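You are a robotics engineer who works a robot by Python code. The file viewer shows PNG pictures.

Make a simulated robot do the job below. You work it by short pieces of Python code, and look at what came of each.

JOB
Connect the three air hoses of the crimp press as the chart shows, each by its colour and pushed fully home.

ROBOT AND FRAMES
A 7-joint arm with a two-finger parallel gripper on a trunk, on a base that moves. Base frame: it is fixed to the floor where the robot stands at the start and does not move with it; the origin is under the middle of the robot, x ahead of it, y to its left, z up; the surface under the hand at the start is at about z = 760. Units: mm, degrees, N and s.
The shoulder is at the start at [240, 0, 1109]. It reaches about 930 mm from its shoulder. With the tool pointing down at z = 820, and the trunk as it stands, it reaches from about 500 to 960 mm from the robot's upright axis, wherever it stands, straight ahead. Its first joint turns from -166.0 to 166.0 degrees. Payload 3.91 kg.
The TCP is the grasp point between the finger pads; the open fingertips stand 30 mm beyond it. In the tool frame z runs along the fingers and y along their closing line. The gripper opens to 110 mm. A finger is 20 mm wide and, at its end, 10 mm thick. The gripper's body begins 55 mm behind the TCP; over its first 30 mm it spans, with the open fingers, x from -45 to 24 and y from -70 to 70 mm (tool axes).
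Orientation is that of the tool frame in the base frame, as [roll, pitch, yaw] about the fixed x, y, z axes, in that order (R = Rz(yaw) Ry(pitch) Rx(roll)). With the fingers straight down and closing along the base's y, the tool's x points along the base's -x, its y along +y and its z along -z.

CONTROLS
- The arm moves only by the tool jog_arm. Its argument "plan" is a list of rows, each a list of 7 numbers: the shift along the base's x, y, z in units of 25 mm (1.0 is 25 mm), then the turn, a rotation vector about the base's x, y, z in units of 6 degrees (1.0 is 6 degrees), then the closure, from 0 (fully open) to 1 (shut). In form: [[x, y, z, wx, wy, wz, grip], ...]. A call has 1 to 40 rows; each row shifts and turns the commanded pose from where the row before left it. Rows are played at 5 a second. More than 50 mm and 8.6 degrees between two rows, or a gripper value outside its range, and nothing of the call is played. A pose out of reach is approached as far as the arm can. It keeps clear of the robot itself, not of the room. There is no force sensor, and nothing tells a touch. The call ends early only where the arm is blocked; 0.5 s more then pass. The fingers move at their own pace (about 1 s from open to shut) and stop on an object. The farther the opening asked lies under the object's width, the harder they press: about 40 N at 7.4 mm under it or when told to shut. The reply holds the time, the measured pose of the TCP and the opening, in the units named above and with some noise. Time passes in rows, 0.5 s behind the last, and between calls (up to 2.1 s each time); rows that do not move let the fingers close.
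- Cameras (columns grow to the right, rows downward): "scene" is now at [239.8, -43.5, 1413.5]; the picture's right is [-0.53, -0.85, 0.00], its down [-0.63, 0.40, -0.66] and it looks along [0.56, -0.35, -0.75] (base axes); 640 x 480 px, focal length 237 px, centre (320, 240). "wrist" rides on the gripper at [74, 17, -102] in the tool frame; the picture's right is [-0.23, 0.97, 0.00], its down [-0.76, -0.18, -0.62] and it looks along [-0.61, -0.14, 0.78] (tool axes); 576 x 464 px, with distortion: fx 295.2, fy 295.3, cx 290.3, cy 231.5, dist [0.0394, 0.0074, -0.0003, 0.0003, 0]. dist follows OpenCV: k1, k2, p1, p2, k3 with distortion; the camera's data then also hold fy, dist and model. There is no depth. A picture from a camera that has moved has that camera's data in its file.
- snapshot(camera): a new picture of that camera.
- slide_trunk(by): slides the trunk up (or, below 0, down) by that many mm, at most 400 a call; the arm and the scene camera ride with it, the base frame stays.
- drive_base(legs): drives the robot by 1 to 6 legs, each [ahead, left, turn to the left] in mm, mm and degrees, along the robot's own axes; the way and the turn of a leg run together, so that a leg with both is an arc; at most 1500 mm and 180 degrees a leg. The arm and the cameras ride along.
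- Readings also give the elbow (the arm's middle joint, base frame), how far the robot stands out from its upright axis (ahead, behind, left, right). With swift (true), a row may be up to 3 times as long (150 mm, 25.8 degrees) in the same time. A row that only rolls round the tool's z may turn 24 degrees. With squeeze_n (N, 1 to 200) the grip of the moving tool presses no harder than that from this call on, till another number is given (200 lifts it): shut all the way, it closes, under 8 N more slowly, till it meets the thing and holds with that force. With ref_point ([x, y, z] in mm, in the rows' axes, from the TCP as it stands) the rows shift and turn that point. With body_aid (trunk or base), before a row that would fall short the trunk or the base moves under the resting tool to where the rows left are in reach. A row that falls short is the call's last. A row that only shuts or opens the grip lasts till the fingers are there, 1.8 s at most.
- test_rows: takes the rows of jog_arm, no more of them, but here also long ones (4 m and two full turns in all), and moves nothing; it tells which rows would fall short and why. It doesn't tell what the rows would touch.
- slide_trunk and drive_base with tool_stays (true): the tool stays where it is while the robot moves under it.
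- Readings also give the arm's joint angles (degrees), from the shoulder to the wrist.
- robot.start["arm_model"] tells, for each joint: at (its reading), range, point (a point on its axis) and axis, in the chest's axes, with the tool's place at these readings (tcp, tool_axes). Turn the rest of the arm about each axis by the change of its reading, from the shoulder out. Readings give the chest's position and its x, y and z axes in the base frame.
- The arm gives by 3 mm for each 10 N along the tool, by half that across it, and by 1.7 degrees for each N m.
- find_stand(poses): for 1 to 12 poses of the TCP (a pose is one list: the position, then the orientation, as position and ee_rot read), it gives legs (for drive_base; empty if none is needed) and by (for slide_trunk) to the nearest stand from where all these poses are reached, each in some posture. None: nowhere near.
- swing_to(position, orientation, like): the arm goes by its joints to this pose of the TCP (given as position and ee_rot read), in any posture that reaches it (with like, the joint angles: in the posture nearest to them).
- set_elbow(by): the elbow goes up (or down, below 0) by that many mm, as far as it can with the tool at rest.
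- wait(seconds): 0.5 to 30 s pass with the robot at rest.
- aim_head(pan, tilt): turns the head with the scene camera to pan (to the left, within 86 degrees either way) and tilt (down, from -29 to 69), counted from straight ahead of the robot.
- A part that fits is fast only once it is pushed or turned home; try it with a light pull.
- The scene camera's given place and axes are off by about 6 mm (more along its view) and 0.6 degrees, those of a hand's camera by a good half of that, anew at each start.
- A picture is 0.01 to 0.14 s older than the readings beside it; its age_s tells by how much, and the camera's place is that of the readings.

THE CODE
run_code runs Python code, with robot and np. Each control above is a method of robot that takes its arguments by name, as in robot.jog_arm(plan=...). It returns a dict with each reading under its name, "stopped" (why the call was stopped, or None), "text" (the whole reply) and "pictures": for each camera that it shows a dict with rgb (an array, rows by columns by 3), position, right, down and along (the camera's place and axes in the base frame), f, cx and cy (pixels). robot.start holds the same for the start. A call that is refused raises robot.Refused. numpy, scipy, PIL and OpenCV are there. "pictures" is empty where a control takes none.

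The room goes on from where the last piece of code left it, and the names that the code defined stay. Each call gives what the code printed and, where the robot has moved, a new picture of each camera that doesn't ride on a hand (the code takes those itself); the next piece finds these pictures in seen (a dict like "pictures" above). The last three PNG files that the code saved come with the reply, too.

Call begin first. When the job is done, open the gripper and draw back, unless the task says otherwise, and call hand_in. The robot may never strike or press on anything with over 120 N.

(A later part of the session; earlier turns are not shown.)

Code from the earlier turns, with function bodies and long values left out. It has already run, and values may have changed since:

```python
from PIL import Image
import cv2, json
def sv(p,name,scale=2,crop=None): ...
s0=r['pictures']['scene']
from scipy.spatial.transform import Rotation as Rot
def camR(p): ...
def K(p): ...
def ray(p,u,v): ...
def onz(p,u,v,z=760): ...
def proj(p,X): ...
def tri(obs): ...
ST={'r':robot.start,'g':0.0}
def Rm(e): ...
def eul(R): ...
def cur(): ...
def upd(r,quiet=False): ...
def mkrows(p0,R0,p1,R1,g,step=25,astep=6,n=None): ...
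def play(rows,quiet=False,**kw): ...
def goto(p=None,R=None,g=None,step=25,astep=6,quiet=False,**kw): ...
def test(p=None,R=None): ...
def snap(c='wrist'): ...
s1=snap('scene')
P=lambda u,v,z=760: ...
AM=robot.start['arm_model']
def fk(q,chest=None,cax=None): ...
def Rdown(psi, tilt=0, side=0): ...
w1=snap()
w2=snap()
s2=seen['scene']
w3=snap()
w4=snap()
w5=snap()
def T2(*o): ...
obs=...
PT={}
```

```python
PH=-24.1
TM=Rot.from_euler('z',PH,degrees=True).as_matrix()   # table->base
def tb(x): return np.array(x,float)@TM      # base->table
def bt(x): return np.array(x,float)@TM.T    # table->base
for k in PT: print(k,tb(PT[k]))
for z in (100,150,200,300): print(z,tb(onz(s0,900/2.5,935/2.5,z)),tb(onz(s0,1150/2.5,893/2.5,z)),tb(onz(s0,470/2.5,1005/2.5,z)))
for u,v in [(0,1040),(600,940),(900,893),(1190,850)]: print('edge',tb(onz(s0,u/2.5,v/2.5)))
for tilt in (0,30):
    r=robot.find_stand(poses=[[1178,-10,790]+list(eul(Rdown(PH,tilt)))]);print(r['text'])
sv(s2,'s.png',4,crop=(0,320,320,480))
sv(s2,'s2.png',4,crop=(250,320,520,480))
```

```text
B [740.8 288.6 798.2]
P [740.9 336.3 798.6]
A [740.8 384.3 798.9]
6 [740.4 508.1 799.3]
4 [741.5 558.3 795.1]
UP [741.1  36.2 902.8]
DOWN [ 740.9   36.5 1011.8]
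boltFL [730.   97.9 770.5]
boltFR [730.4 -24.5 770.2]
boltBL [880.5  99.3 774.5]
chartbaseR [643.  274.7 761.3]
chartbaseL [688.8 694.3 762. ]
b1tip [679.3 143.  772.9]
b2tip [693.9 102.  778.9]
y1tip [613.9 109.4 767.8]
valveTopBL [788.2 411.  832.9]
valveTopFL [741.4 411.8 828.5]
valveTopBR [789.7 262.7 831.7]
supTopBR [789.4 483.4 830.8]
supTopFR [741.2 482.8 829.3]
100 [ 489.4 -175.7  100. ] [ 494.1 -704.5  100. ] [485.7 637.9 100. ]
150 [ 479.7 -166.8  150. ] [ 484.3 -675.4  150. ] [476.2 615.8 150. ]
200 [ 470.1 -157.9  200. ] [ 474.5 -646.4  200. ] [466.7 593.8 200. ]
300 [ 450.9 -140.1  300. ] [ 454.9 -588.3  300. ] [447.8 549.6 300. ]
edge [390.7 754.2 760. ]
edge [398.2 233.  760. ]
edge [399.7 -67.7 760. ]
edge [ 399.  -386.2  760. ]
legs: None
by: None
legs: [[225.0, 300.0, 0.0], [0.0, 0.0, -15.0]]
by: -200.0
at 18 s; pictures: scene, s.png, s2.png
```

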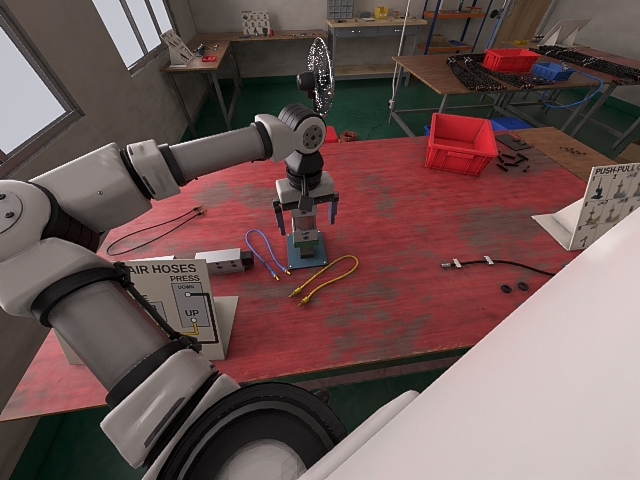

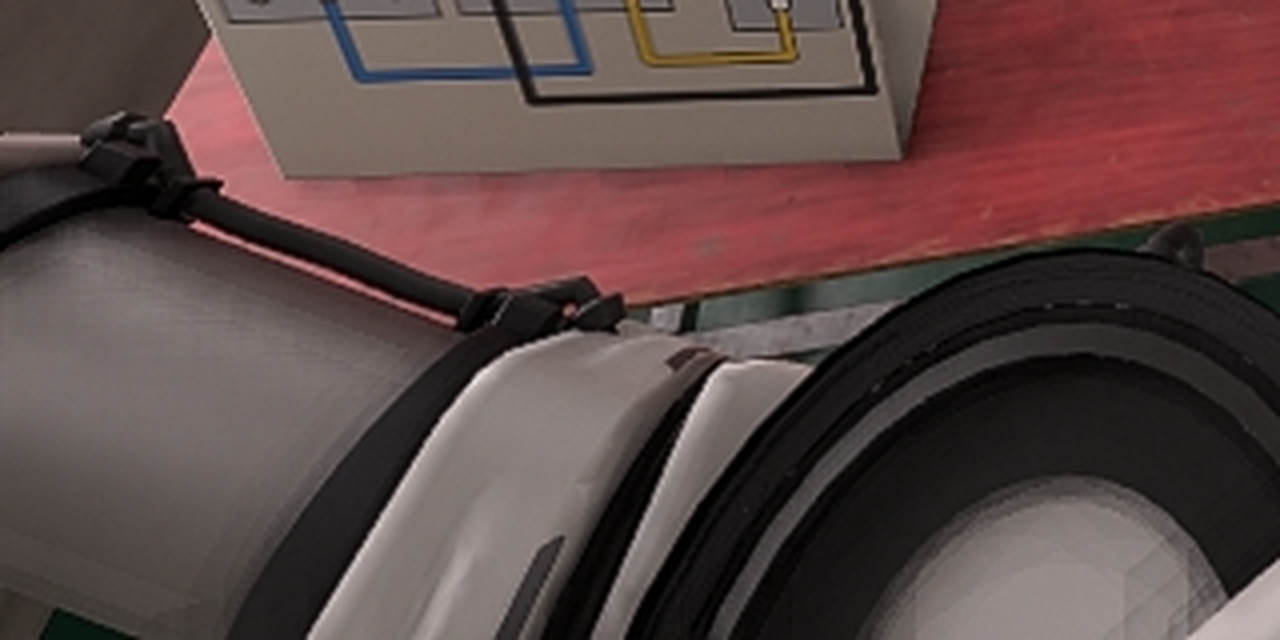

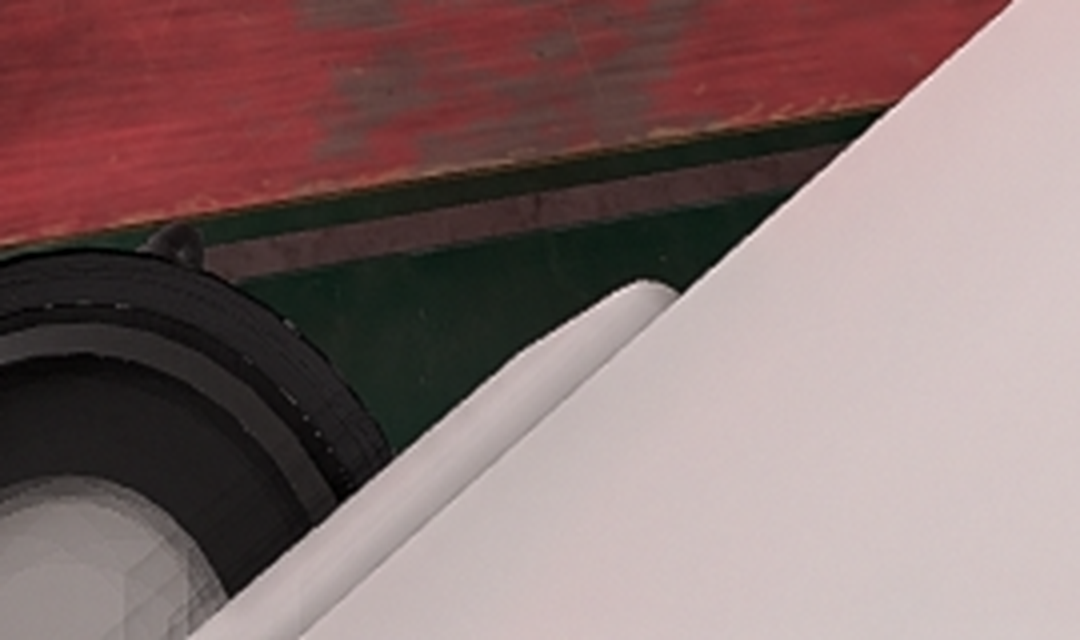

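```python
def planeN(p,a,b):
    o,d1=ray(p,*a);_,d2=ray(p,*b);n=np.cross(d1,d2);return o,n/np.linalg.norm(n)
o,n=planeN(w3,(100/2,152/2),(1100/2,114/2))
for p,uv in [(s1,(497/2.5,616/2.5)),(s1,(4/2.5,628/2.5)),(s2,(1034/5,170+452/5)),(s2,(118/5,170+470/5))]:
    o2,d=ray(p,*uv);t=((o-o2)@n)/(d@n);print('top',tb(o2+t*d))
for uv in [(357/5,170+972/5),(1128/5,170+948/5)]: print('bot',tb(onz(s2,*uv)))
print('gusset feet',tb(T2((w3,462,193),(w4,776,127),(w5,1131,83))[0]),tb(T2((w3,843,180),(w2,903,56))[0]))
print('gusset edge',[tb(onz(w4,u/2,v/2,z)) for u,v in [(902,0)] for z in (820,850,880)])
print('press top',tb(onz(w1,313/2,303/2,1040)),tb(onz(w1,505/2,305/2,1040)),tb(onz(w1,516/2,456/2,1040)))
print(tb(tri([(w1,505/2,305/2),(s1,718/2.5,482/2.5),(w4,0,485/2)])[0]))
for uv in [(520,430),(530,453),(600,405),(700,372),(800,357),(800,418),(700,430),(600,436)]: print(uv,tb(onz(w2,uv[0]/2,uv[1]/2,765)))
for uv in [(980,198),(900,238),(750,290),(620,335),(545,405),(560,428),(650,410),(800,340),(1000,220)]: print(uv,tb(onz(s2,uv[0]/5,170+uv[1]/5,765)))
```

```text
top [ 600.9  273.4 1023.3]
top [ 647.7  692.3 1020.2]
top [ 600.9  274.  1023.6]
top [ 647.2  688.4 1024.4]
bot [503.3 705.  760. ]
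bot [458.2 290.4 760. ]
gusset feet [641.3 359.6 760.5] [669.6 610.4 762. ]
gusset edge [array([590.8, 396.2, 820. ]), array([595.1, 384.9, 850. ]), array([599.4, 373.7, 880. ])]
press top [ 744.1   -1.4 1040. ] [ 742.8   74.1 1040. ] [ 818.6   74.7 1040. ]
[ 742.4   73.9 1041.3]
(520, 430) [1078.8  470.   765. ]
(530, 453) [1110.4  491.   765. ]
(600, 405) [1017.2  538.3  765. ]
(700, 372) [944.4 615.9 765. ]
(800, 357) [896.4 699.6 765. ]
(800, 418) [965.8 751.2 765. ]
(700, 430) [1016.5  656.8  765. ]
(600, 436) [1060.   555.8  765. ]
(980, 198) [1110.8  497.1  765. ]
(900, 238) [1066.1  554.9  765. ]
(750, 290) [1017.4  662.4  765. ]
(620, 335) [978.4 748.7 765. ]
(545, 405) [909.4 776.  765. ]
(560, 428) [884.2 755.  765. ]
(650, 410) [893.3 695.  765. ]
(800, 340) [953.  604.2 765. ]
(1000, 220) [1078.2  473.7  765. ]
at 18 s; pictures: none, as the robot has not moved
```

```python
from scipy.optimize import least_squares
LIM=np.array(AM['range'])
# obstacles in table frame
cA=np.array([458,290,760.]);cB=np.array([503,705,760.]);cC=np.array([647.5,690,1023.]);cD=np.array([601,274,1023.])
def quad(a,b,c,d,n=30,m=30):
    s,t=np.meshgrid(np.linspace(0,1,n),np.linspace(0,1,m));s=s.reshape(-1,1);t=t.reshape(-1,1)
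    return (1-t)*((1-s)*a+s*b)+t*((1-s)*d+s*c)
def boxpts(lo,hi,st=8):
    g=[np.linspace(l,h,max(2,int((h-l)/st)+1)) for l,h in zip(lo,hi)]
    G=np.stack(np.meshgrid(*g,indexing='ij'),-1);m=np.ones(G.shape[:3],bool);m[1:-1,1:-1,1:-1]=False
    return G[m]
def gus(f):
    f=np.array(f,float);nrm=np.array([.994,-.109,0]);a=f-nrm*((f-cA)@nrm);top=a+(cD-cA)*0.85
    return quad(a,f,top,top,15,20)
OBS={'chart':np.vstack([quad(cA,cB,cC,cD,50,36),quad(cA,cB,np.array([689,694,763.]),np.array([643,275,763.]),40,20),gus([641,360,762]),gus([670,610,762])]),
'press':np.vstack([boxpts([741,-2,880],[820,75,1042]),boxpts([738,-5,865],[880,78,882]),boxpts([830,0,770],[880,74,870]),boxpts([720,-34,760],[890,108,770]),boxpts([755,15,770],[805,58,810])]),
'valve':np.vstack([boxpts([741,262,760],[790,412,831],6),boxpts([748,225,765],[785,262,820],6)]),
'supply':boxpts([741,483,760],[790,640,831],6)}
def dseg(Pn,a,b):
    t=np.clip((Pn-a)@(b-a)/((b-a)@(b-a)+1e-9),0,1);return np.linalg.norm(Pn-a-t[:,None]*(b-a),axis=1)
def dbox(L,lo,hi): return np.linalg.norm(np.maximum(0,np.maximum(np.array(lo)-L,L-np.array(hi))),axis=1)
def clear(q,chest=None,cax=None,width=30,verbose=False):
    p,R,pts,axs=fk(q,chest,cax); out={}
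    for k,O in OBS.items():
        Pn=bt(O);L=(Pn-p)@R
        d={'upper':dseg(Pn,pts[1],pts[3]).min()-58,'elbow':dseg(Pn,pts[3]-axs[3]*20,pts[3]+axs[3]*20).min()-56,
           'fore':min(dseg(Pn,pts[3],pts[4]).min()-52,dseg(Pn,pts[4],pts[5]).min()-40),'wrist':dseg(Pn,pts[5]-axs[5]*15,pts[5]+axs[5]*15).min()-55,
           'hand':dseg(Pn,pts[5],p-R[:,2]*125).min()-48,'body':dbox(L,[-45,-70,-120],[28,70,-55]).min(),
           'cam':dbox(L,[45,-25,-160],[102,40,-85]).min(),'fing':dbox(L,[-10,-width/2-12,-55],[10,width/2+12,30]).min()}
        m=min(d,key=d.get);out[k]=(m,round(d[m]))
        if verbose: print(k,{a:round(b) for a,b in d.items()})
    return out
def stand(u,v,h,z):
    C=Rot.from_euler('z',h,degrees=True).as_matrix();return bt([u,v,0])+C@[137,0,0]+[0,0,z],C.T
def ik(p,R,q0,chest=None,cax=None,q3=None):
    def f(q):
        a,Ra,_,_=fk(q,chest,cax)
        return np.r_[a-p,Rot.from_matrix(Ra@R.T).as_rotvec()*300,(q[2]-(q0[2] if q3 is None else q3))*.05]
    s=least_squares(f,np.clip(q0,LIM[:,0]+1,LIM[:,1]-1),bounds=(LIM[:,0],LIM[:,1]));return s.x,np.linalg.norm(s.fun[:6])
for (bu,bv) in [(50,0),(50,150),(50,300)]:
  ch,ca=stand(bu,bv,PH,1165)
  for tilt,side in [(0,0),(-10,0),(0,30),(0,45)]:
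    R=Rdown(PH,tilt,side);p=bt([692,558,798])-R[:,2]*23
    for q3 in (-30,0,40):
        q,e=ik(p,R,np.array([-30,100,q3,80,0,80,20.]),ch,ca,q3)
        print(bu,bv,tilt,side,q.round(),round(e,1),clear(q,ch,ca)['chart'])
```

```text
50 0 0 0 [ -44.   62.  -30.   38. -154.   96. -117.] 0.0 ('fore', -39)
50 0 0 0 [ -48.   60.  -18.   38. -164.   97. -121.] 0.0 ('fore', -38)
50 0 0 0 [-82.  97. 124.  77.  90.  55. 172.] 112.0 ('fore', -21)
50 0 -10 0 [ -49.   74.  -30.   11. -143.   89. -126.] 3.4 ('fore', -18)
50 0 -10 0 [ -51.   73.   -8.   11. -164.   90. -128.] 3.4 ('fore', -21)
50 0 -10 0 [-78.  95. 123.  73.  90.  65. 172.] 123.3 ('fore', -7)
50 0 0 30 [ -30.   41.  -30.   72. -145.   82. -119.] 0.0 ('fore', -7)
50 0 0 30 [ -48.   38.   -0.   72. -160.   87. -129.] 0.0 ('fore', -45)
50 0 0 30 [-76.  96. 128.  72. 106.  56. 172.] 0.4 ('fore', -22)
50 0 0 45 [ -25.   34.  -30.   78. -138.   70. -125.] 0.0 ('cam', 6)
50 0 0 45 [ -44.   31.   -0.   78. -149.   76. -134.] 0.0 ('fore', -11)
50 0 0 45 [ -69.   36.   39.   78. -164.   82. -147.] 0.0 ('fore', -38)
50 150 0 0 [ -26.   39.  -30.   82. -160.  115. -121.] 0.0 ('fore', -49)
50 150 0 0 [ -26.   39.  -30.   81. -160.  115. -121.] 0.1 ('fore', -49)
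50 150 0 0 [-84.  93. 114.  88.  90.  65. 172.] 33.9 ('fore', -15)
50 150 -10 0 [ -22.   45.  -36.   73. -145.  115. -118.] 0.0 ('fore', -50)
50 150 -10 0 [ -22.   45.  -36.   73. -145.  115. -118.] 0.1 ('fore', -50)
50 150 -10 0 [-79.  91. 112.  82.  90.  77. 172.] 41.9 ('fore', -5)
50 150 0 30 [ -13.   25.  -30.   97. -146.   95. -127.] 0.0 ('fore', -38)
50 150 0 30 [ -36.   23.   -0.   97. -156.  100. -135.] 0.0 ('fore', -48)
50 150 0 30 [-88.  64.  93.  97. 146.  95. 172.] 0.0 ('fore', -36)
50 150 0 45 [  -7.   19.  -30.  100. -137.   84. -134.] 0.0 ('fore', -21)
50 150 0 45 [ -31.   17.   -0.  100. -143.   89. -140.] 0.0 ('fore', -49)
50 150 0 45 [ -64.   20.   40.  100. -152.   95. -149.] 0.0 ('fore', -39)
50 300 0 0 [  17.   40.  -67.  104. -139.  115. -115.] 0.0 ('fore', -47)
50 300 0 0 [  17.   40.  -67.  104. -139.  115. -115.] 0.1 ('fore', -47)
50 300 0 0 [-86.  51.  79. 104. 128. 107. 172.] 0.0 ('fore', -35)
50 300 -10 0 [  15.   45.  -67.   96. -126.  115. -114.] 0.0 ('elbow', -48)
50 300 -10 0 [  15.   45.  -67.   96. -126.  115. -114.] 0.0 ('elbow', -48)
50 300 -10 0 [-79.  52.  76.  96. 126. 115. 172.] 0.0 ('fore', -39)
50 300 0 30 [   7.   14.  -30.  112. -144.  107. -141.] 0.0 ('fore', -45)
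50 300 0 30 [ -20.   13.    0.  112. -150.  111. -146.] 0.0 ('fore', -37)
50 300 0 30 [-82.  47.  88. 112. 161. 115. 168.] 0.1 ('fore', -36)
50 300 0 45 [  14.    9.  -30.  111. -132.   99. -147.] 0.0 ('fore', -39)
50 300 0 45 [ -13.    8.   -0.  111. -135.  102. -150.] 0.0 ('fore', -38)
50 300 0 45 [-77.  61. 104. 111. 159. 115. 150.] 0.1 ('fore', -36)
at 18 s; pictures: none, as the robot has not moved
```

```python
def ikm(p,R,ch,ca,q3):
    best=None
    for q5,q6 in [(np.sign(q3)*50,70),(-np.sign(q3)*130,-70)]:
      for q7 in (-90,90):
        q0=np.array([-30 if q3>0 else 10,105,q3,80,q5,q6,q7],float)
        q,e=ik(p,R,q0,ch,ca,q3)
        sc=e+abs(q[2]-q3)*.05
        if best is None or sc<best[0]-.05: best=(sc,q,e)
        if sc<.05: return q,e
    return best[1:]
for (bu,bv) in [(50,0),(50,150),(50,300),(50,450)]:
  ch,ca=stand(bu,bv,PH,1165)
  for tilt,side in [(0,0),(-12,0),(0,35)]:
    R=Rdown(PH,tilt,side);p=bt([692,558,798])-R[:,2]*23
    for q3 in (-140,-110,140):
        q,e=ikm(p,R,ch,ca,q3)
        print(bu,bv,tilt,side,q.round(),round(e,1),clear(q,ch,ca)['chart'])
```

```text
50 0 0 0 [ -42.   93. -140.   38.  -45.   65. -112.] 0.0 ('wrist', -10)
50 0 0 0 [ -36.   85. -110.   38.  -77.   74. -107.] 0.0 ('wrist', -11)
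50 0 0 0 [ -66.   93.  140.   38.   45.   65. -140.] 0.0 ('wrist', -7)
50 0 -12 0 [ -47.   83. -140.   11.  -32.   81. -127.] 7.6 ('cam', 2)
50 0 -12 0 [ -46.   81. -110.   11.  -62.   83. -125.] 7.6 ('cam', 2)
50 0 -12 0 [ -55.   83.  140.   11.   50.   82. -135.] 7.6 ('cam', 2)
50 0 0 35 [ -22.  102. -140.   75.  -33.   15. -124.] 0.0 ('cam', 0)
50 0 0 35 [ -10.   84. -110.   75.  -87.   34.  -97.] 0.0 ('cam', 0)
50 0 0 35 [-71. 102. 140.  75. 105.  49. 162.] 0.0 ('fore', -16)
50 150 0 0 [ -20.  108. -140.   82.  -55.   48. -101.] 0.0 ('wrist', -11)
50 150 0 0 [  -6.   89. -110.   82.  -88.   70.  -93.] 0.0 ('wrist', -11)
50 150 0 0 [ -71.  108.  140.   82.   55.   48. -168.] 0.0 ('wrist', -1)
50 150 -12 0 [ -19.  104. -140.   71.  -39.   56. -118.] 0.0 ('cam', 6)
50 150 -12 0 [  -8.   88. -110.   71.  -73.   73. -105.] 0.0 ('cam', 6)
50 150 -12 0 [ -65.  104.  140.   71.   56.   63. -168.] 0.0 ('cam', 6)
50 150 0 35 [  -3.  108. -140.   99.  -40.    6. -126.] 0.0 ('cam', 0)
50 150 0 35 [  15.   82. -110.   99.  -98.   37.  -95.] 0.0 ('cam', 0)
50 150 0 35 [-66. 108. 140.  99. 112.  58. 137.] 0.0 ('fore', -8)
50 300 0 0 [  -1.  116. -140.  104.  -66.   39.  -99.] 0.0 ('wrist', -11)
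50 300 0 0 [  18.   89. -110.  104.  -96.   71.  -93.] 0.0 ('wrist', -11)
50 300 0 0 [-64. 116. 140. 104.  66.  39. 164.] 0.0 ('cam', 0)
50 300 -12 0 [  -0.  112. -140.   95.  -46.   47. -119.] 0.0 ('cam', 6)
50 300 -12 0 [  16.   89. -110.   95.  -81.   73. -105.] 0.0 ('cam', 6)
50 300 -12 0 [-59. 112. 140.  95.  59.  54. 170.] 0.0 ('cam', 6)
50 300 0 35 [  18.  111. -140.  112.  -19.    6. -162.] 0.0 ('cam', 0)
50 300 0 35 [  40.   78. -110.  112.  -97.   43. -110.] 0.0 ('cam', 0)
50 300 0 35 [-53. 111. 140. 112. 109.  66. 117.] 0.0 ('cam', 0)
50 450 0 0 [  20.  119. -140.  116.  -76.   35. -105.] 0.0 ('wrist', -11)
50 450 0 0 [  42.   87. -110.  116. -102.   73. -104.] 0.0 ('wrist', -11)
50 450 0 0 [-50. 119. 140. 116.  76.  35. 135.] 0.0 ('wrist', -5)
50 450 -12 0 [  19.  116. -140.  107.  -54.   44. -127.] 0.0 ('cam', 6)
50 450 -12 0 [  39.   88. -110.  107.  -86.   76. -114.] 0.0 ('cam', 6)
50 450 -12 0 [-46. 116. 140. 107.  60.  48. 149.] 0.0 ('cam', 6)
50 450 0 35 [  40.  111. -140.  116.  164.  -15.   -3.] 0.0 ('cam', 0)
50 450 0 35 [  64.   76. -110.  116.  -87.   51. -134.] 0.0 ('fore', -36)
50 450 0 35 [-33. 112. 140. 116.  99.  71. 102.] 0.0 ('cam', 0)
at 18 s; pictures: none, as the robot has not moved
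```

```python
goto(bt([520,-130,1130]),Rdown(PH+60))
def Rax(z,x):
    z=np.array(z,float);z/=np.linalg.norm(z);x=np.array(x,float);x-=z*(x@z);x/=np.linalg.norm(x);return np.array([x,np.cross(z,x),z]).T
r=robot.aim_head(pan=-45,tilt=25);upd(r)
goto(g=0.85); robot.wait(seconds=1)
h1=snap('scene');sv(h1,'s.png',2.5)
wf=snap();sv(wf,'w.png',2)
```

```text
t 20.2 pos [421.0, -329.7, 1131.4] rot [-179.9, 0.1, -144.1] w 109.9 stop None
   q [-4.8, 110.2, 71.9, 121.3, 63.6, 94.1, 23.5] elbow [577.5, -7.0, 1291.6]
t 21.4 pos [421.0, -329.6, 1131.2] rot [-179.8, 0.1, -144.3] w 109.9 stop None
   q [-4.9, 110.1, 71.9, 121.3, 63.6, 94.0, 23.7] elbow [577.5, -7.0, 1291.6]
t 22.6 pos [421.0, -329.6, 1131.2] rot [-179.8, 0.1, -144.3] w 16.9 stop None
   q [-4.9, 110.1, 71.9, 121.3, 63.6, 94.0, 23.7] elbow [577.5, -7.0, 1291.6]
at 24 s; pictures: scene, s.png, w.png
```

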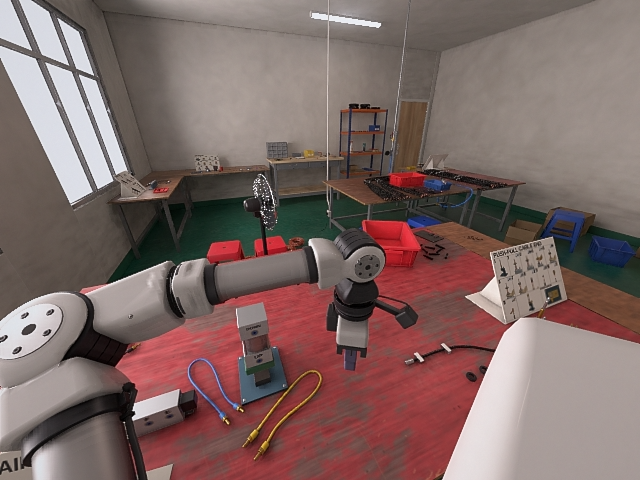

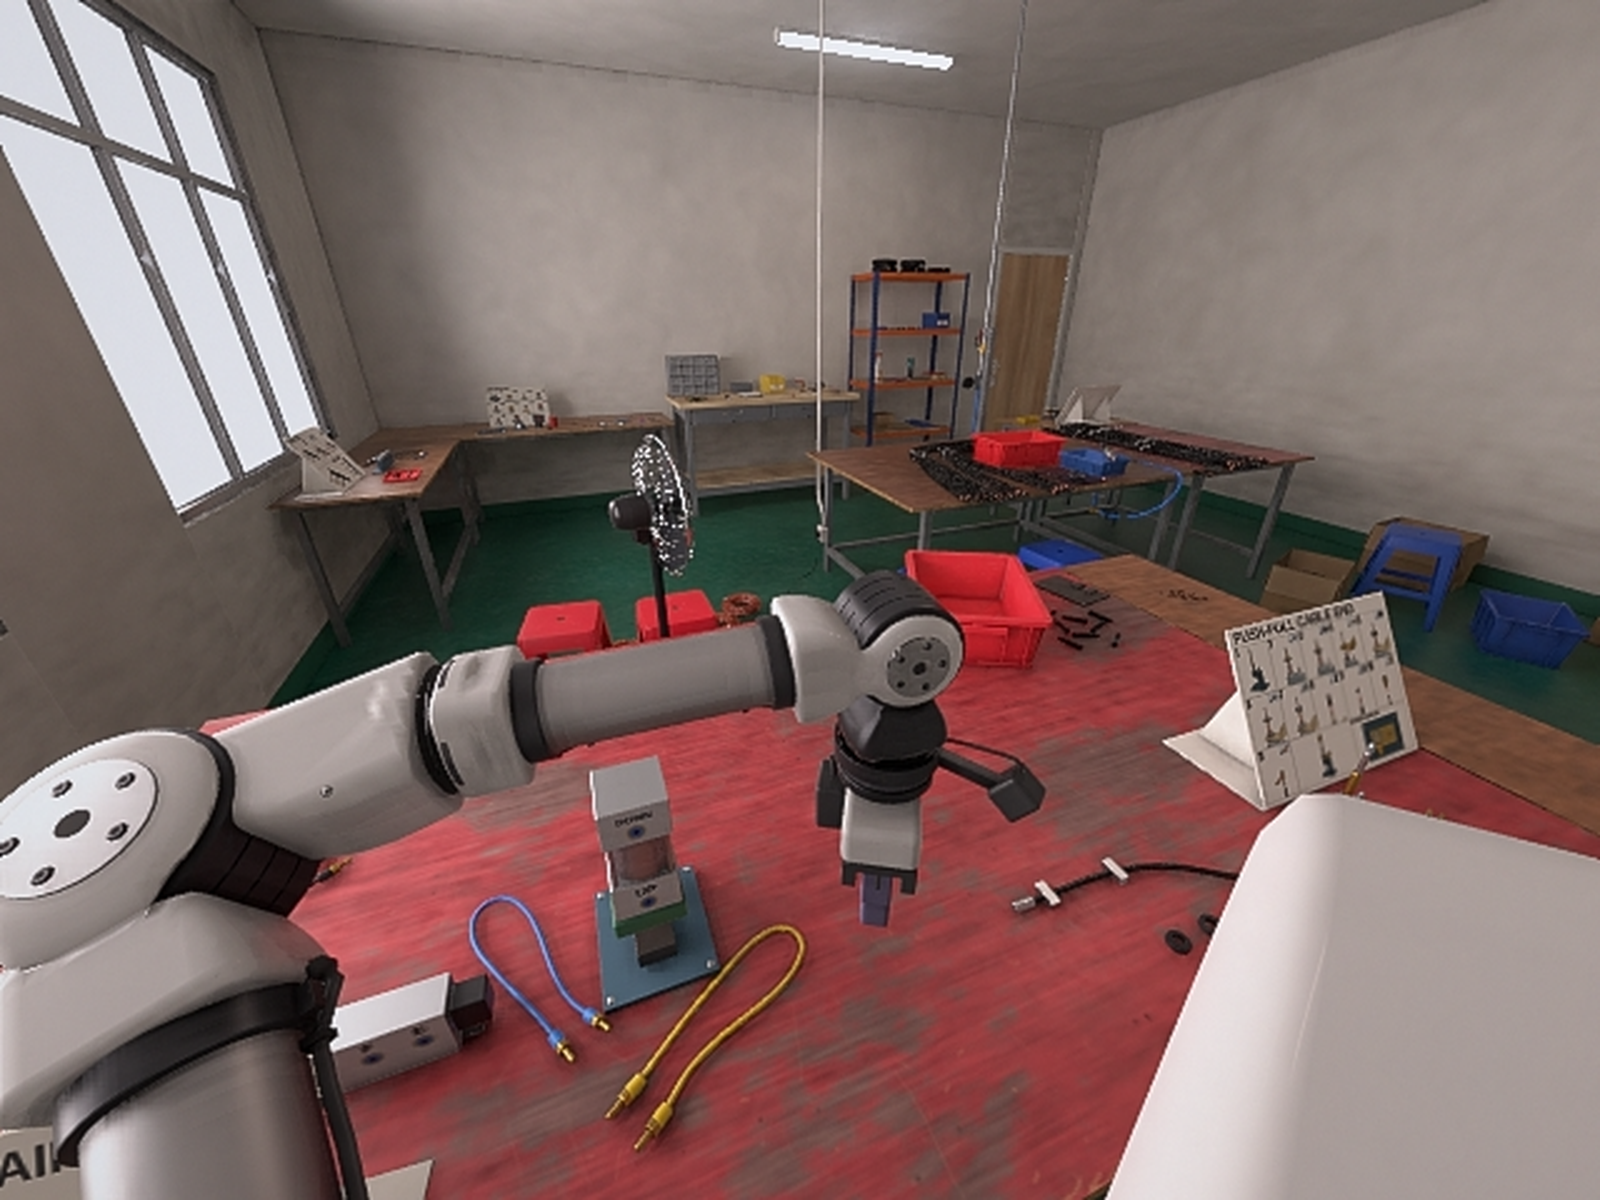

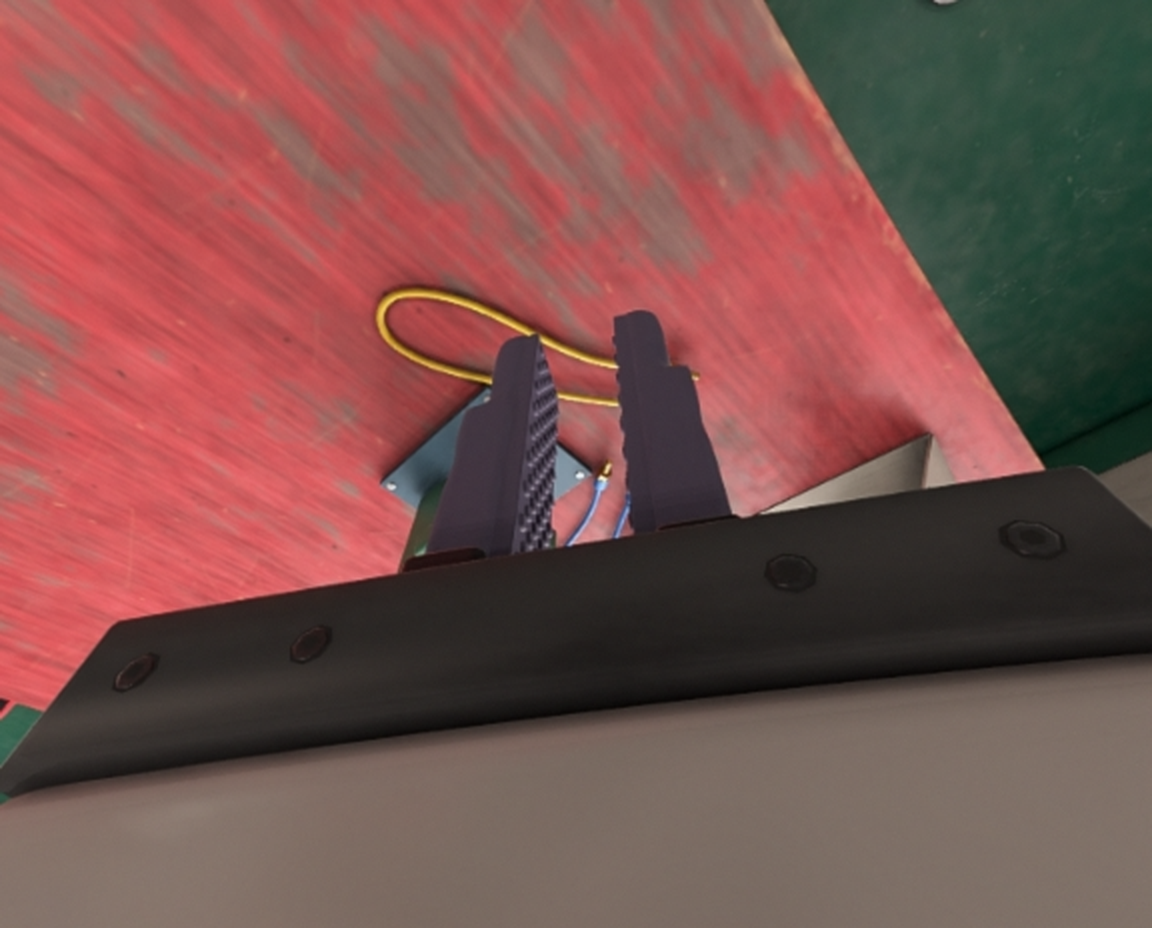

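```python
cam=h1['position'];ctr=np.array([430,-380,1240.]);d=ctr-cam;d/=np.linalg.norm(d)
zt=np.cross(d,[0,0,1.]);zt/=np.linalg.norm(zt);zt=0.5*zt+0.87*np.cross(d,zt);zt/=np.linalg.norm(zt)
p0,R0=cur();yt=d if d@R0[:,1]>0 else -d
Rt=np.array([np.cross(yt,zt),yt,zt]).T;pt=ctr+zt*70
print(pt,Rt);test(pt,Rt)
goto(pt,Rt)
upd(robot.aim_head(pan=-62,tilt=30));robot.wait(seconds=.6)
h2=snap('scene')
def rect(p,O,ex,ey,xr,yr,s=4,grid=20):
    xs=np.arange(xr[0],xr[1],1/s);ys=np.arange(yr[0],yr[1],1/s);X,Y=np.meshgrid(xs,ys)
    W=O+X.reshape(-1,1)*ex+Y.reshape(-1,1)*ey
    c=(W-p['position'])@camR(p);x=c[:,0]/c[:,2];y=c[:,1]/c[:,2]
    dd=np.array(p.get('dist',np.zeros(5)),float);r2=x*x+y*y;k=1+dd[0]*r2+dd[1]*r2*r2
    xd=x*k+2*dd[2]*x*y+dd[3]*(r2+2*x*x);yd=y*k+dd[2]*(r2+2*y*y)+2*dd[3]*x*y
    U=(xd*p['f']+p['cx']).reshape(X.shape).astype(np.float32);V=(yd*p.get('fy',p['f'])+p['cy']).reshape(X.shape).astype(np.float32)
    im=cv2.remap(p['rgb'].astype(np.uint8),U,V,cv2.INTER_CUBIC)
    if grid:
        ov=im.copy()
        for g in range(int(np.ceil(xr[0]/grid))*grid,int(xr[1]),grid):
            cv2.line(ov,(int(round((g-xr[0])*s)),0),(int(round((g-xr[0])*s)),im.shape[0]),(0,255,0),1)
        for g in range(int(np.ceil(yr[0]/grid))*grid,int(yr[1]),grid):
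            cv2.line(ov,(0,int(round((g-yr[0])*s))),(im.shape[1],int(round((g-yr[0])*s))),(0,255,0),1)
        im=cv2.addWeighted(im,.65,ov,.35,0)
        for g in range(int(np.ceil(xr[0]/grid))*grid,int(xr[1]),grid): cv2.putText(im,str(g),(int((g-xr[0])*s)+2,12),0,.4,(255,255,255),1)
        for g in range(int(np.ceil(yr[0]/grid))*grid,int(yr[1]),grid): cv2.putText(im,str(g),(2,int((g-yr[0])*s)-2),0,.4,(255,255,255),1)
    return im
p,R=cur()
Image.fromarray(rect(h2,p,R[:,0],R[:,2],(-120,140),(-280,60),3.5)).save('s.png')
```

```text
[ 381.8 -368.1 1190.7] [[-0.6 -0.4 -0.7]
 [-0.7  0.7  0.2]
 [ 0.4  0.6 -0.7]]
every row is in reach
t 25.6 pos [383.1, -367.8, 1188.9] rot [140.3, -24.2, -129.7] w 16.9 stop None
   q [4.7, 98.7, 71.9, 98.9, 32.1, 99.1, 21.3] elbow [593.1, -61.4, 1226.4]
t 26.8 pos [383.1, -367.5, 1188.7] rot [140.4, -24.3, -129.9] w 16.9 stop None
   q [4.7, 98.7, 71.8, 99.0, 32.1, 99.1, 21.3] elbow [588.5, -63.1, 1225.2]
at 27 s; pictures: scene, s.png
```

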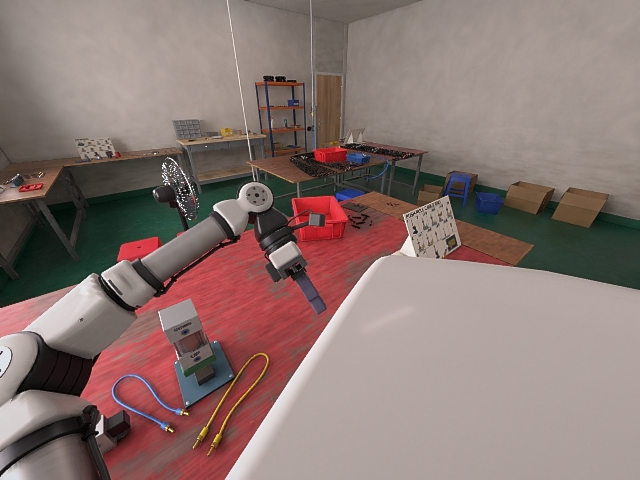

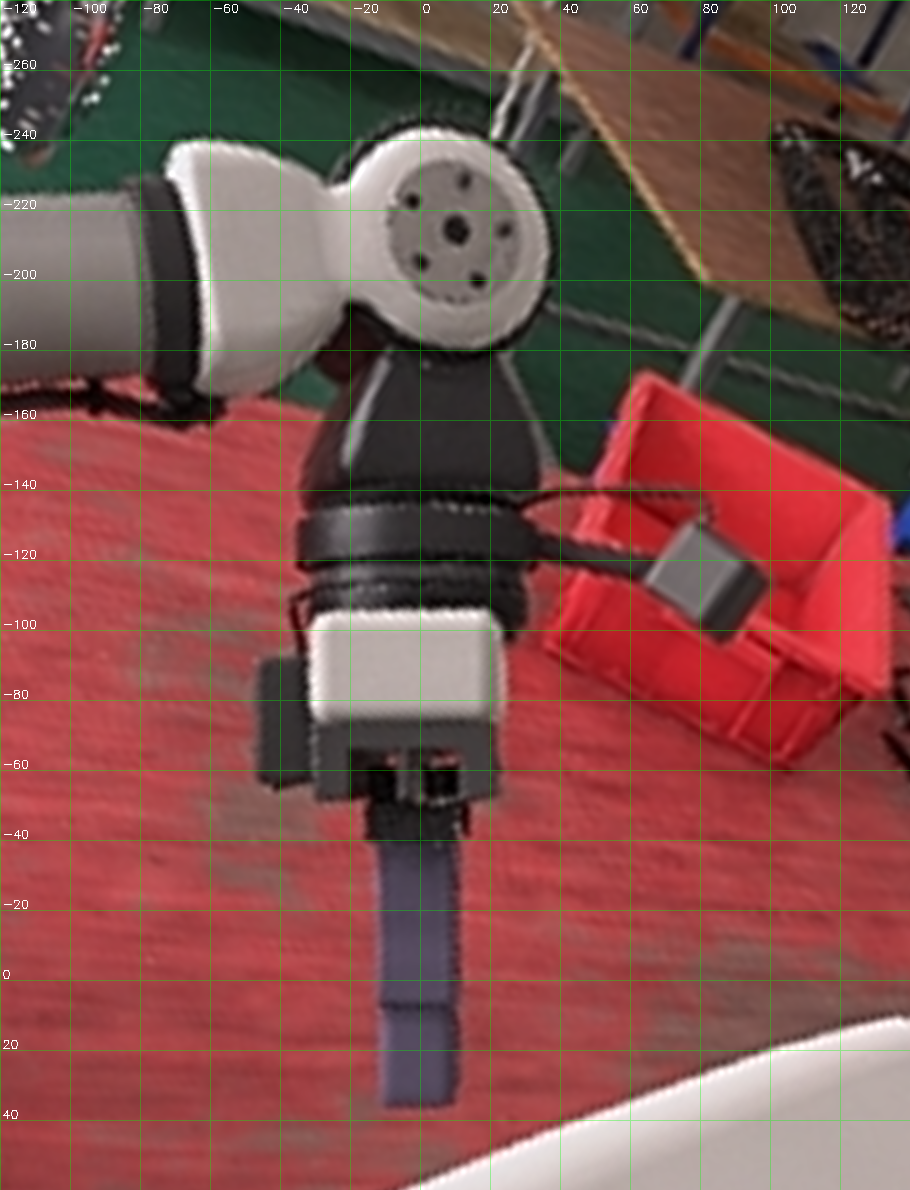

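```python
def clear(q,chest=None,cax=None,width=30,verbose=False):
    p,R,pts,axs=fk(q,chest,cax); out={}
    for k,O in OBS.items():
        Pn=bt(O);L=(Pn-p)@R
        d={'upper':dseg(Pn,pts[1],pts[3]).min()-55,'elbow':dseg(Pn,pts[3]-axs[3]*20,pts[3]+axs[3]*20).min()-54,
           'fore':min(dseg(Pn,pts[3],pts[4]).min()-50,dseg(Pn,pts[4],pts[5]).min()-42),'wrist':dseg(Pn,pts[5]-axs[5]*18,pts[5]+axs[5]*18).min()-42,
           'hand':dseg(Pn,pts[5],p-R[:,2]*120).min()-37,'body':min(dbox(L,[-26,-71,-105],[26,71,-53]).min(),dbox(L,[-47,-40,-100],[0,40,-55]).min()),
           'cam':min(dbox(L,[62,-12,-142],[102,46,-92]).min(),dbox(L,[30,-5,-142],[70,30,-112]).min()),'fing':min(dbox(L,[-10,-width/2-10,-55],[10,width/2+10,30]).min(),dbox(L,[-13,-width/2-20,-55],[13,width/2+20,5]).min())}
        m=min(d,key=d.get);out[k]=(m,round(d[m]))
        if verbose: print(k,{a:round(b) for a,b in d.items()})
    return out
for name,v in [('4',558),('A',384),('P',336)]:
 for (bu,bv) in [(0,80),(0,250)]:
  ch,ca=stand(bu,bv,PH,1165)
  for tilt,side in [(-10,0),(-15,0),(-10,25),(-10,40),(0,40)]:
    R=Rdown(PH,tilt,side);p=bt([692,v,798])-R[:,2]*23
    o=[]
    for q3 in (-130,130):
        q,e=ikm(p,R,ch,ca,q3);o.append(f"{q.round()} {e:.0f} {clear(q,ch,ca)['chart']}")
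    print(name,bu,bv,tilt,side,' | '.join(o))
```

```text
4 0 80 -10 0 [ -29.   91. -130.   39.  -47.   72. -123.] 0 ('cam', 8) | [ -59.   91.  130.   39.   61.   76. -154.] 0 ('fore', 3)
4 0 80 -15 0 [ -33.   87. -130.   26.  -42.   79. -129.] 0 ('cam', 10) | [ -53.   87.  130.   26.   62.   83. -150.] 0 ('fore', 3)
4 0 80 -10 25 [ -13.   96. -130.   64.  -36.   42. -134.] 0 ('cam', 13) | [-63.  96. 130.  64. -88. -68.  -7.] 0 ('fore', -1)
4 0 80 -10 40 [  -6.   94. -130.   71.  -18.   30. -155.] 0 ('fing', 17) | [-62.  94. 130.  71. 111.  73. 156.] 0 ('fore', -18)
4 0 80 0 40 [  -4.   97. -130.   81.  -41.   15. -132.] 0 ('cam', 4) | [-68.  97. 130.  81. 119.  65. 151.] 0 ('fore', -36)
4 0 250 -10 0 [  -2.  102. -130.   79.  -56.   59. -117.] 0 ('cam', 8) | [ -62.  102.  130.   79. -114.  -65.   -5.] 0 ('cam', 8)
4 0 250 -15 0 [  -3.  100. -130.   74.  -50.   63. -122.] 0 ('cam', 10) | [ -59.  100.  130.   74. -116.  -71.   -3.] 0 ('cam', 10)
4 0 250 -10 25 [  11.  102. -130.   89.  -41.   36. -138.] 0 ('cam', 13) | [-57. 102. 130.  89.  94.  72. 147.] 0 ('fore', 11)
4 0 250 -10 40 [  17.   98. -130.   91.  -22.   29. -164.] 0 ('fing', 17) | [-54.  98. 130.  91. 107.  83. 135.] 0 ('fore', -5)
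4 0 250 0 40 [  19.  100. -130.   99.  -40.   14. -146.] 0 ('cam', 4) | [-58. 100. 130.  99. 117.  77. 129.] 0 ('fore', -25)
A 0 80 -10 0 [  -1.  102. -130.   80.  -56.   59. -117.] 0 ('cam', 12) | [ -62.  102.  130.   80. -114.  -65.   -5.] 0 ('cam', 12)
A 0 80 -15 0 [  -2.  101. -130.   75.  -50.   63. -123.] 0 ('cam', 24) | [ -59.  101.  130.   75. -116.  -71.   -4.] 0 ('cam', 24)
A 0 80 -10 25 [  11.  102. -130.   89.  -41.   36. -139.] 0 ('cam', 10) | [-57. 102. 130.  89.  93.  72. 146.] 0 ('cam', 10)
A 0 80 -10 40 [  18.   98. -130.   91.  -22.   29. -164.] 0 ('cam', 30) | [-54.  98. 130.  91. 107.  83. 134.] 0 ('fore', 9)
A 0 80 0 40 [  20.  100. -130.  100.  -40.   14. -146.] 0 ('cam', 18) | [-58. 100. 130. 100. 117.  78. 129.] 0 ('fore', -11)
A 0 250 -10 0 [  21.  107. -130.   97.  -63.   55. -124.] 0 ('cam', 12) | [-52. 107. 130.  97.  67.  58. 151.] 0 ('cam', 12)
A 0 250 -15 0 [  20.  105. -130.   92.  -57.   60. -129.] 0 ('cam', 24) | [-49. 105. 130.  92.  64.  64. 154.] 0 ('cam', 24)
A 0 250 -10 25 [  33.  104. -130.   99.  -43.   40. -153.] 0 ('cam', 10) | [-42. 104. 130.  99.  88.  75. 126.] 0 ('cam', 10)
A 0 250 -10 40 [  39.   99. -130.   97.  155.  -38.    4.] 0 ('cam', 30) | [-37.  99. 130.  97.  97.  89. 117.] 0 ('fore', 30)
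A 0 250 0 40 [  43.  101. -130.  105.  -32.   24. -171.] 0 ('cam', 18) | [-40. 101. 130. 105. 107.  85. 111.] 0 ('fore', 9)
P 0 80 -10 0 [   5.  104. -130.   86.  -58.   57. -118.] 0 ('cam', 9) | [-60. 104. 130.  86.  66.  63. 168.] 0 ('cam', 9)
P 0 80 -15 0 [   4.  102. -130.   81.  -52.   61. -123.] 0 ('cam', 22) | [-57. 102. 130.  81.  64.  69. 170.] 0 ('cam', 22)
P 0 80 -10 25 [  18.  103. -130.   93.  -42.   36. -142.] 0 ('cam', 35) | [-54. 103. 130.  93.  93.  73. 140.] 0 ('fore', 31)
P 0 80 -10 40 [  24.   99. -130.   94.  -23.   31. -168.] 0 ('fing', 36) | [-50.  99. 130.  94. 105.  85. 129.] 0 ('fore', 18)
P 0 80 0 40 [  27.  100. -130.  102.  -37.   16. -153.] 0 ('cam', 27) | [-54. 100. 130. 102. 115.  80. 124.] 0 ('fore', 2)
P 0 250 -10 0 [  27.  107. -130.   99.  -64.   55. -127.] 0 ('cam', 9) | [-47. 107. 130.  99.  67.  57. 145.] 0 ('cam', 9)
P 0 250 -15 0 [  26.  106. -130.   94.  -59.   60. -132.] 0 ('cam', 22) | [-45. 106. 130.  94.  63.  63. 148.] 0 ('cam', 22)
P 0 250 -10 25 [  39.  104. -130.   99.  -42.   42. -158.] 0 ('cam', 35) | [-37. 104. 130.  99.  86.  75. 122.] 0 ('cam', 35)
P 0 250 -10 40 [  44.   99. -130.   96.  155.  -42.    0.] 0 ('fing', 36) | [-31.  99. 130.  96.  93.  90. 114.] 0 ('fing', 36)
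P 0 250 0 40 [  49.  101. -130.  104.  150.  -28.    3.] 0 ('cam', 27) | [-33. 101. 130. 104. 103.  87. 108.] 0 ('fore', 20)
at 27 s; pictures: none, as the robot has not moved
```

```python
goto([520,-300,1150],Rdown(10))
r=upd(robot.drive_base(legs=[[0,0,-24.2],[0,150,0]]));print(r['text'])
upd(robot.aim_head(pan=0,tilt=52),True)
print(tb(cur()[0]))
def Rt(psi=0,tilt=0,side=0): return Rdown(PH+psi,tilt,side)
def gt(p=None,R=None,**kw):
    r=goto(None if p is None else bt(p),R,**kw)
    if not kw.get('quiet'): print('   table pos',tb(cur()[0]),clear(r['joint angles'],width=r['width']))
    return r
gt([600,60,1100],Rt(0,0),g=0.0)
```

```text
t 29.8 pos [519.4, -298.4, 1150.0] rot [179.8, -0.1, -169.8] w 16.9 stop None
   q [-13.2, 105.8, 69.3, 113.4, 66.7, 101.9, 64.2] elbow [581.0, 44.3, 1271.6]
t 32.7 pos [416.4, -343.2, 1150.7] rot [179.7, -0.1, 166.7] w 16.9 stop None
   q [-13.1, 105.8, 69.4, 113.4, 66.7, 101.9, 64.1] elbow [611.5, -53.1, 1266.9]
time: 32.7
position: [416.4, -343.2, 1150.7]
ee_rot: [179.7, -0.1, 166.7]
width: 16.9
joint angles: [-13.1, 105.8, 69.4, 113.4, 66.7, 101.9, 64.1]
elbow: [611.5, -53.1, 1266.9]
trunk travel left (down, up): [-673.0, 9.0]
robot x, y, heading: [58.5, 137.6, -23.2]
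stands out: [651.0, 340.0, 340.0, 357.0]
chest position: [188.7, 81.2, 1157.6]
chest axes: [[0.9167, -0.3995, 0.0], [0.3995, 0.9167, -0.0017], [0.0007, 0.0016, 1.0]]
head pan, tilt: [-61.9, 29.9]
[ 519.8 -145.3 1149.8]
t 36.9 pos [572.5, -189.6, 1099.1] rot [-179.9, -0.2, 156.1] w 109.9 stop None
   q [-49.4, 101.3, 71.6, 123.7, 70.0, 98.5, 102.7] elbow [609.5, 165.2, 1235.0]
   table pos [ 600.    60.7 1099.1] {'chart': ('fing', 155), 'press': ('fing', 134), 'valve': ('fing', 302), 'supply': ('elbow', 414)}
at 37 s; pictures: scene
```

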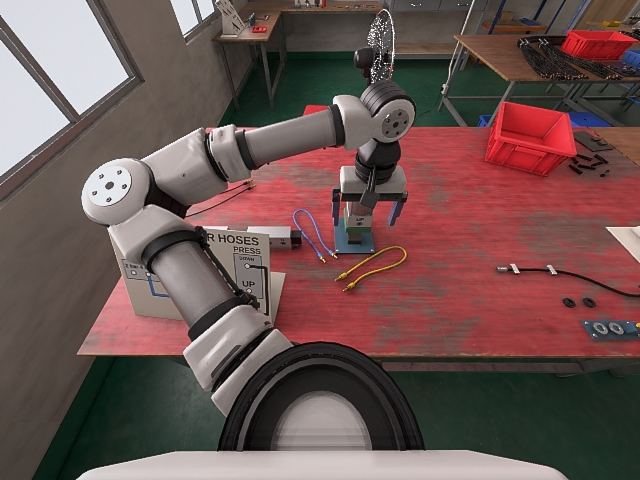

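```python
r=upd(robot.set_elbow(by=150));print(r['text'])
gt([600,100,1020],Rt(0,0))
print(tb(ST['r']['elbow']))
```

```text
t 38.1 pos [572.1, -189.2, 1099.1] rot [180.0, -0.1, 156.1] w 109.9 stop None
   q [-55.0, 123.3, 81.8, 123.8, 57.6, 78.1, 112.5] elbow [554.0, 168.3, 1360.7]
time: 38.1
position: [572.1, -189.2, 1099.1]
ee_rot: [180.0, -0.1, 156.1]
width: 109.9
joint angles: [-55.0, 123.3, 81.8, 123.8, 57.6, 78.1, 112.5]
elbow: [554.0, 168.3, 1360.7]
out of reach, approached as far as the arm can: row 1
trunk travel left (down, up): [-673.0, 9.0]
robot x, y, heading: [58.7, 137.9, -23.2]
stands out: [649.0, 340.0, 340.0, 340.0]
chest position: [187.9, 81.4, 1157.2]
chest axes: [[0.9167, -0.3995, 0.0003], [0.3995, 0.9167, 0.0002], [-0.0004, -0.0001, 1.0]]
head pan, tilt: [0.0, 52.0]
t 39.4 pos [589.4, -151.6, 1019.6] rot [180.0, 0.0, 155.6] w 109.9 stop None
   q [-58.1, 108.0, 86.9, 129.5, 74.1, 80.9, 110.3] elbow [578.9, 204.9, 1272.8]
   table pos [ 599.9  102.3 1019.6] {'chart': ('fing', 98), 'press': ('body', 99), 'valve': ('fing', 225), 'supply': ('fing', 377)}
[ 444.8  423.4 1272.8]
at 39 s; pictures: scene
```

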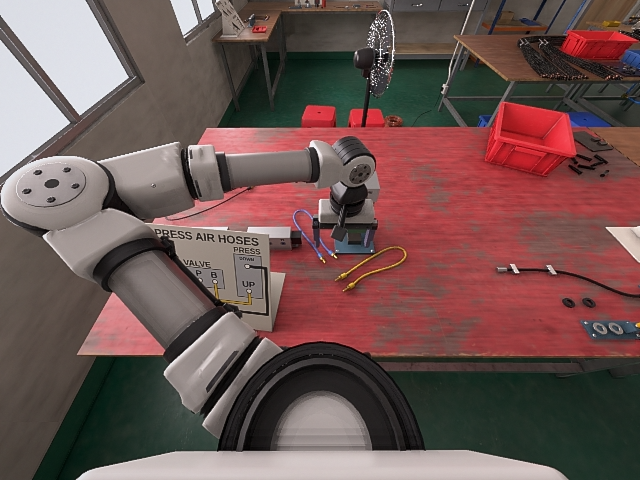

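```python
gt([600,60,1160],Rt(0,0))
gt([740,-250,1160],Rt(0,0))
p,R=cur();q=np.array(ST['r']['joint angles'])
q2,e=ikm(p,R,None,None,-95);print(q,q2,e)
try:
    r=upd(robot.swing_to(position=p.tolist(),orientation=eul(R).tolist(),like=q2.tolist()));print(r['text'])
except robot.Refused as ex: print('refused',ex)
```

```text
t 41.3 pos [570.9, -191.6, 1161.7] rot [-180.0, 0.1, 156.1] w 109.9 stop None
   q [-51.5, 112.6, 68.3, 118.8, 59.8, 96.5, 106.8] elbow [587.1, 164.1, 1306.0]
   table pos [ 599.4   58.2 1161.7] {'chart': ('fing', 185), 'press': ('fing', 158), 'valve': ('fing', 355), 'supply': ('elbow', 484)}
t 44.6 pos [576.1, -529.6, 1158.8] rot [179.9, 0.0, 156.0] w 109.9 stop None
   q [11.0, 109.9, 90.1, 53.4, 73.7, 101.8, 114.3] elbow [540.7, -177.7, 1280.8]
   table pos [ 742.1 -248.2 1158.8] {'chart': ('upper', 266), 'press': ('fing', 201), 'valve': ('elbow', 452), 'supply': ('elbow', 577)}
[ 11.  109.9  90.1  53.4  73.7 101.8 114.3] [ 67.2 112.4 -95.   53.6 -68.9  99.3 167.6] 5.705478381521783e-13
refused it found no way there; nothing moved
at 45 s; pictures: scene
```

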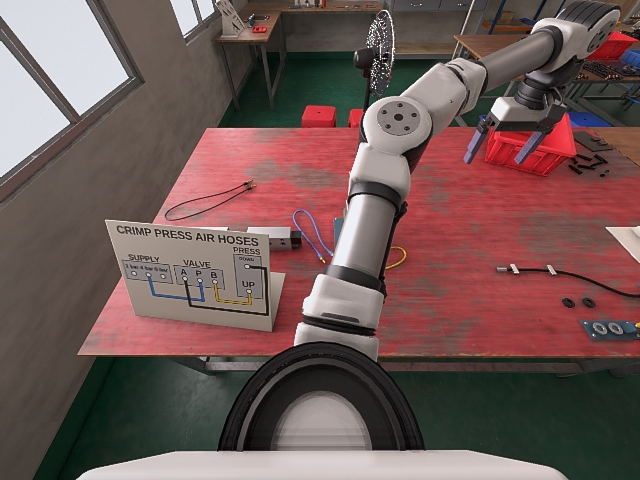

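```python
gt([800,-150,1100],Rt(0,0))
gt([760,-170,1000],Rt(0,0))
r=upd(robot.set_elbow(by=150))
play([[0,0,0,0,0,0,0]]*10)
for i in range(2):
    play([[0,0,-.4,0,0,0,0]]*5)
for i in range(2):
    play([[0,0,.4,0,0,0,0]]*5)
```

```text
t 46.2 pos [665.3, -463.2, 1099.4] rot [-180.0, 0.0, 155.6] w 109.9 stop None
   q [-3.3, 105.5, 90.5, 62.9, 76.0, 96.4, 120.5] elbow [593.2, -113.1, 1255.5]
   table pos [ 796.4 -151.2 1099.4] {'chart': ('elbow', 198), 'press': ('fing', 89), 'valve': ('elbow', 394), 'supply': ('elbow', 497)}
t 47.6 pos [623.2, -466.5, 1000.9] rot [-179.5, 0.3, 156.2] w 109.9 stop None
   q [-5.4, 98.9, 94.4, 75.1, 80.3, 87.5, 111.1] elbow [607.6, -105.2, 1211.6]
   table pos [ 759.4 -171.4 1000.9] {'chart': ('elbow', 153), 'press': ('fing', 93), 'valve': ('elbow', 349), 'supply': ('elbow', 454)}
t 49.0 pos [624.2, -467.1, 1001.6] rot [-179.5, 0.1, 156.1] w 109.9 stop None
   q [6.0, 123.0, 133.7, 74.8, 41.6, 64.9, 124.3] elbow [543.4, -136.5, 1331.2]
t 51.0 pos [624.7, -466.7, 1001.2] rot [-179.6, 0.1, 156.1] w 109.9 stop None
   q [6.0, 122.9, 133.6, 74.8, 41.8, 65.0, 124.2] elbow [542.9, -135.4, 1333.2]
t 52.6 pos [626.7, -466.0, 950.0] rot [-179.6, 0.1, 156.1] w 109.9 stop None
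   q [3.7, 115.5, 128.9, 75.2, 51.3, 63.6, 119.9] elbow [566.3, -135.1, 1294.6]
t 54.0 pos [627.0, -468.2, 898.9] rot [-179.6, 0.1, 156.1] w 109.9 stop None
   q [2.0, 106.9, 124.3, 74.1, 61.5, 63.6, 116.2] elbow [581.8, -136.0, 1249.6]
t 55.6 pos [626.9, -466.1, 951.3] rot [-179.6, 0.1, 156.1] w 109.9 stop None
   q [-0.7, 109.2, 118.0, 75.4, 62.6, 69.3, 115.4] elbow [587.7, -123.8, 1264.1]
t 57.1 pos [626.8, -467.1, 1001.3] rot [-179.5, 0.1, 156.1] w 109.9 stop None
   q [-2.2, 111.1, 112.1, 74.7, 63.0, 75.4, 115.4] elbow [586.7, -111.9, 1280.0]
at 57 s; pictures: scene
```

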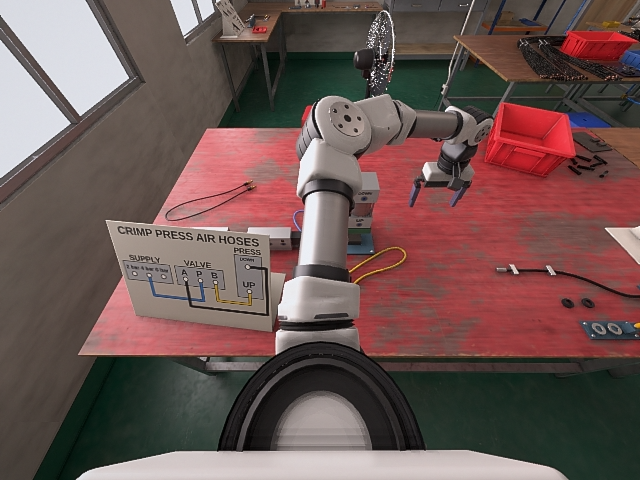

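```python
r=upd(robot.set_elbow(by=50))
play([[0,0,-.04,0,0,0,0]]*20)
play([[0,0,-.8,0,0,0,0]]*1)
play([[0,0,-.04,0,0,0,0]]*1)
play([[0,0,-.04,0,0,0,0]]*1)
for i in range(8):
    r=robot.wait(seconds=.5);print(r['position'],r['ee_rot'],r['joint angles'],r['chest position'],r['robot x, y, heading'])
r=robot.snapshot(camera='wrist');print(r.keys())
```

```text
t 58.0 pos [626.7, -467.6, 1001.6] rot [-179.6, 0.2, 156.1] w 109.9 stop None
   q [4.2, 120.5, 129.6, 74.7, 46.2, 66.3, 122.2] elbow [552.0, -129.7, 1325.6]
t 62.4 pos [627.5, -465.8, 980.7] rot [-179.6, 0.1, 156.1] w 109.9 stop None
   q [-1.9, 110.0, 113.9, 75.0, 63.4, 73.4, 115.3] elbow [588.3, -117.2, 1271.6]
t 63.0 pos [624.5, -466.8, 959.5] rot [-179.6, 0.1, 156.1] w 109.9 stop None
   q [-1.5, 108.3, 114.8, 75.2, 64.7, 71.8, 114.7] elbow [586.2, -120.7, 1259.6]
t 63.3 pos [625.9, -467.6, 958.0] rot [-179.6, 0.1, 156.1] w 109.9 stop None
   q [-1.4, 108.2, 114.9, 75.1, 64.7, 71.8, 114.8] elbow [589.1, -118.3, 1259.0]
t 63.6 pos [625.8, -467.6, 958.1] rot [-179.6, 0.1, 156.1] w 109.9 stop None
   q [-1.4, 108.2, 114.9, 75.1, 64.7, 71.8, 114.8] elbow [589.1, -118.3, 1259.0]
[625.8, -467.6, 958.1] [-179.6, 0.1, 156.1] [-1.4, 108.2, 114.8, 75.1, 64.7, 71.8, 114.8] [189.3, 80.4, 1160.2] [58.7, 137.9, -23.2]
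[625.8, -467.6, 958.2] [-179.6, 0.1, 156.1] [-1.4, 108.2, 114.8, 75.1, 64.7, 71.8, 114.8] [189.3, 80.4, 1160.2] [58.7, 137.9, -23.2]
[625.8, -467.6, 958.2] [-179.6, 0.1, 156.1] [-1.4, 108.2, 114.8, 75.1, 64.7, 71.8, 114.8] [189.3, 80.4, 1160.2] [58.7, 137.9, -23.2]
[625.8, -467.6, 958.2] [-179.6, 0.1, 156.1] [-1.4, 108.2, 114.8, 75.1, 64.7, 71.8, 114.8] [189.3, 80.4, 1160.2] [58.7, 137.9, -23.2]
[625.8, -467.6, 958.2] [-179.6, 0.1, 156.1] [-1.4, 108.2, 114.8, 75.1, 64.7, 71.8, 114.8] [189.3, 80.4, 1160.2] [58.7, 137.9, -23.2]
[625.8, -467.6, 958.2] [-179.6, 0.1, 156.1] [-1.4, 108.2, 114.8, 75.1, 64.7, 71.8, 114.8] [189.3, 80.4, 1160.2] [58.7, 137.9, -23.2]
[625.8, -467.6, 958.2] [-179.6, 0.1, 156.1] [-1.4, 108.2, 114.8, 75.1, 64.7, 71.8, 114.8] [189.3, 80.4, 1160.2] [58.7, 137.9, -23.2]
[625.8, -467.6, 958.2] [-179.6, 0.1, 156.1] [-1.4, 108.2, 114.8, 75.1, 64.7, 71.8, 114.8] [189.3, 80.4, 1160.2] [58.7, 137.9, -23.2]
dict_keys(['stopped', 'text', 'taken', 'pictures'])
at 68 s; pictures: scene
```

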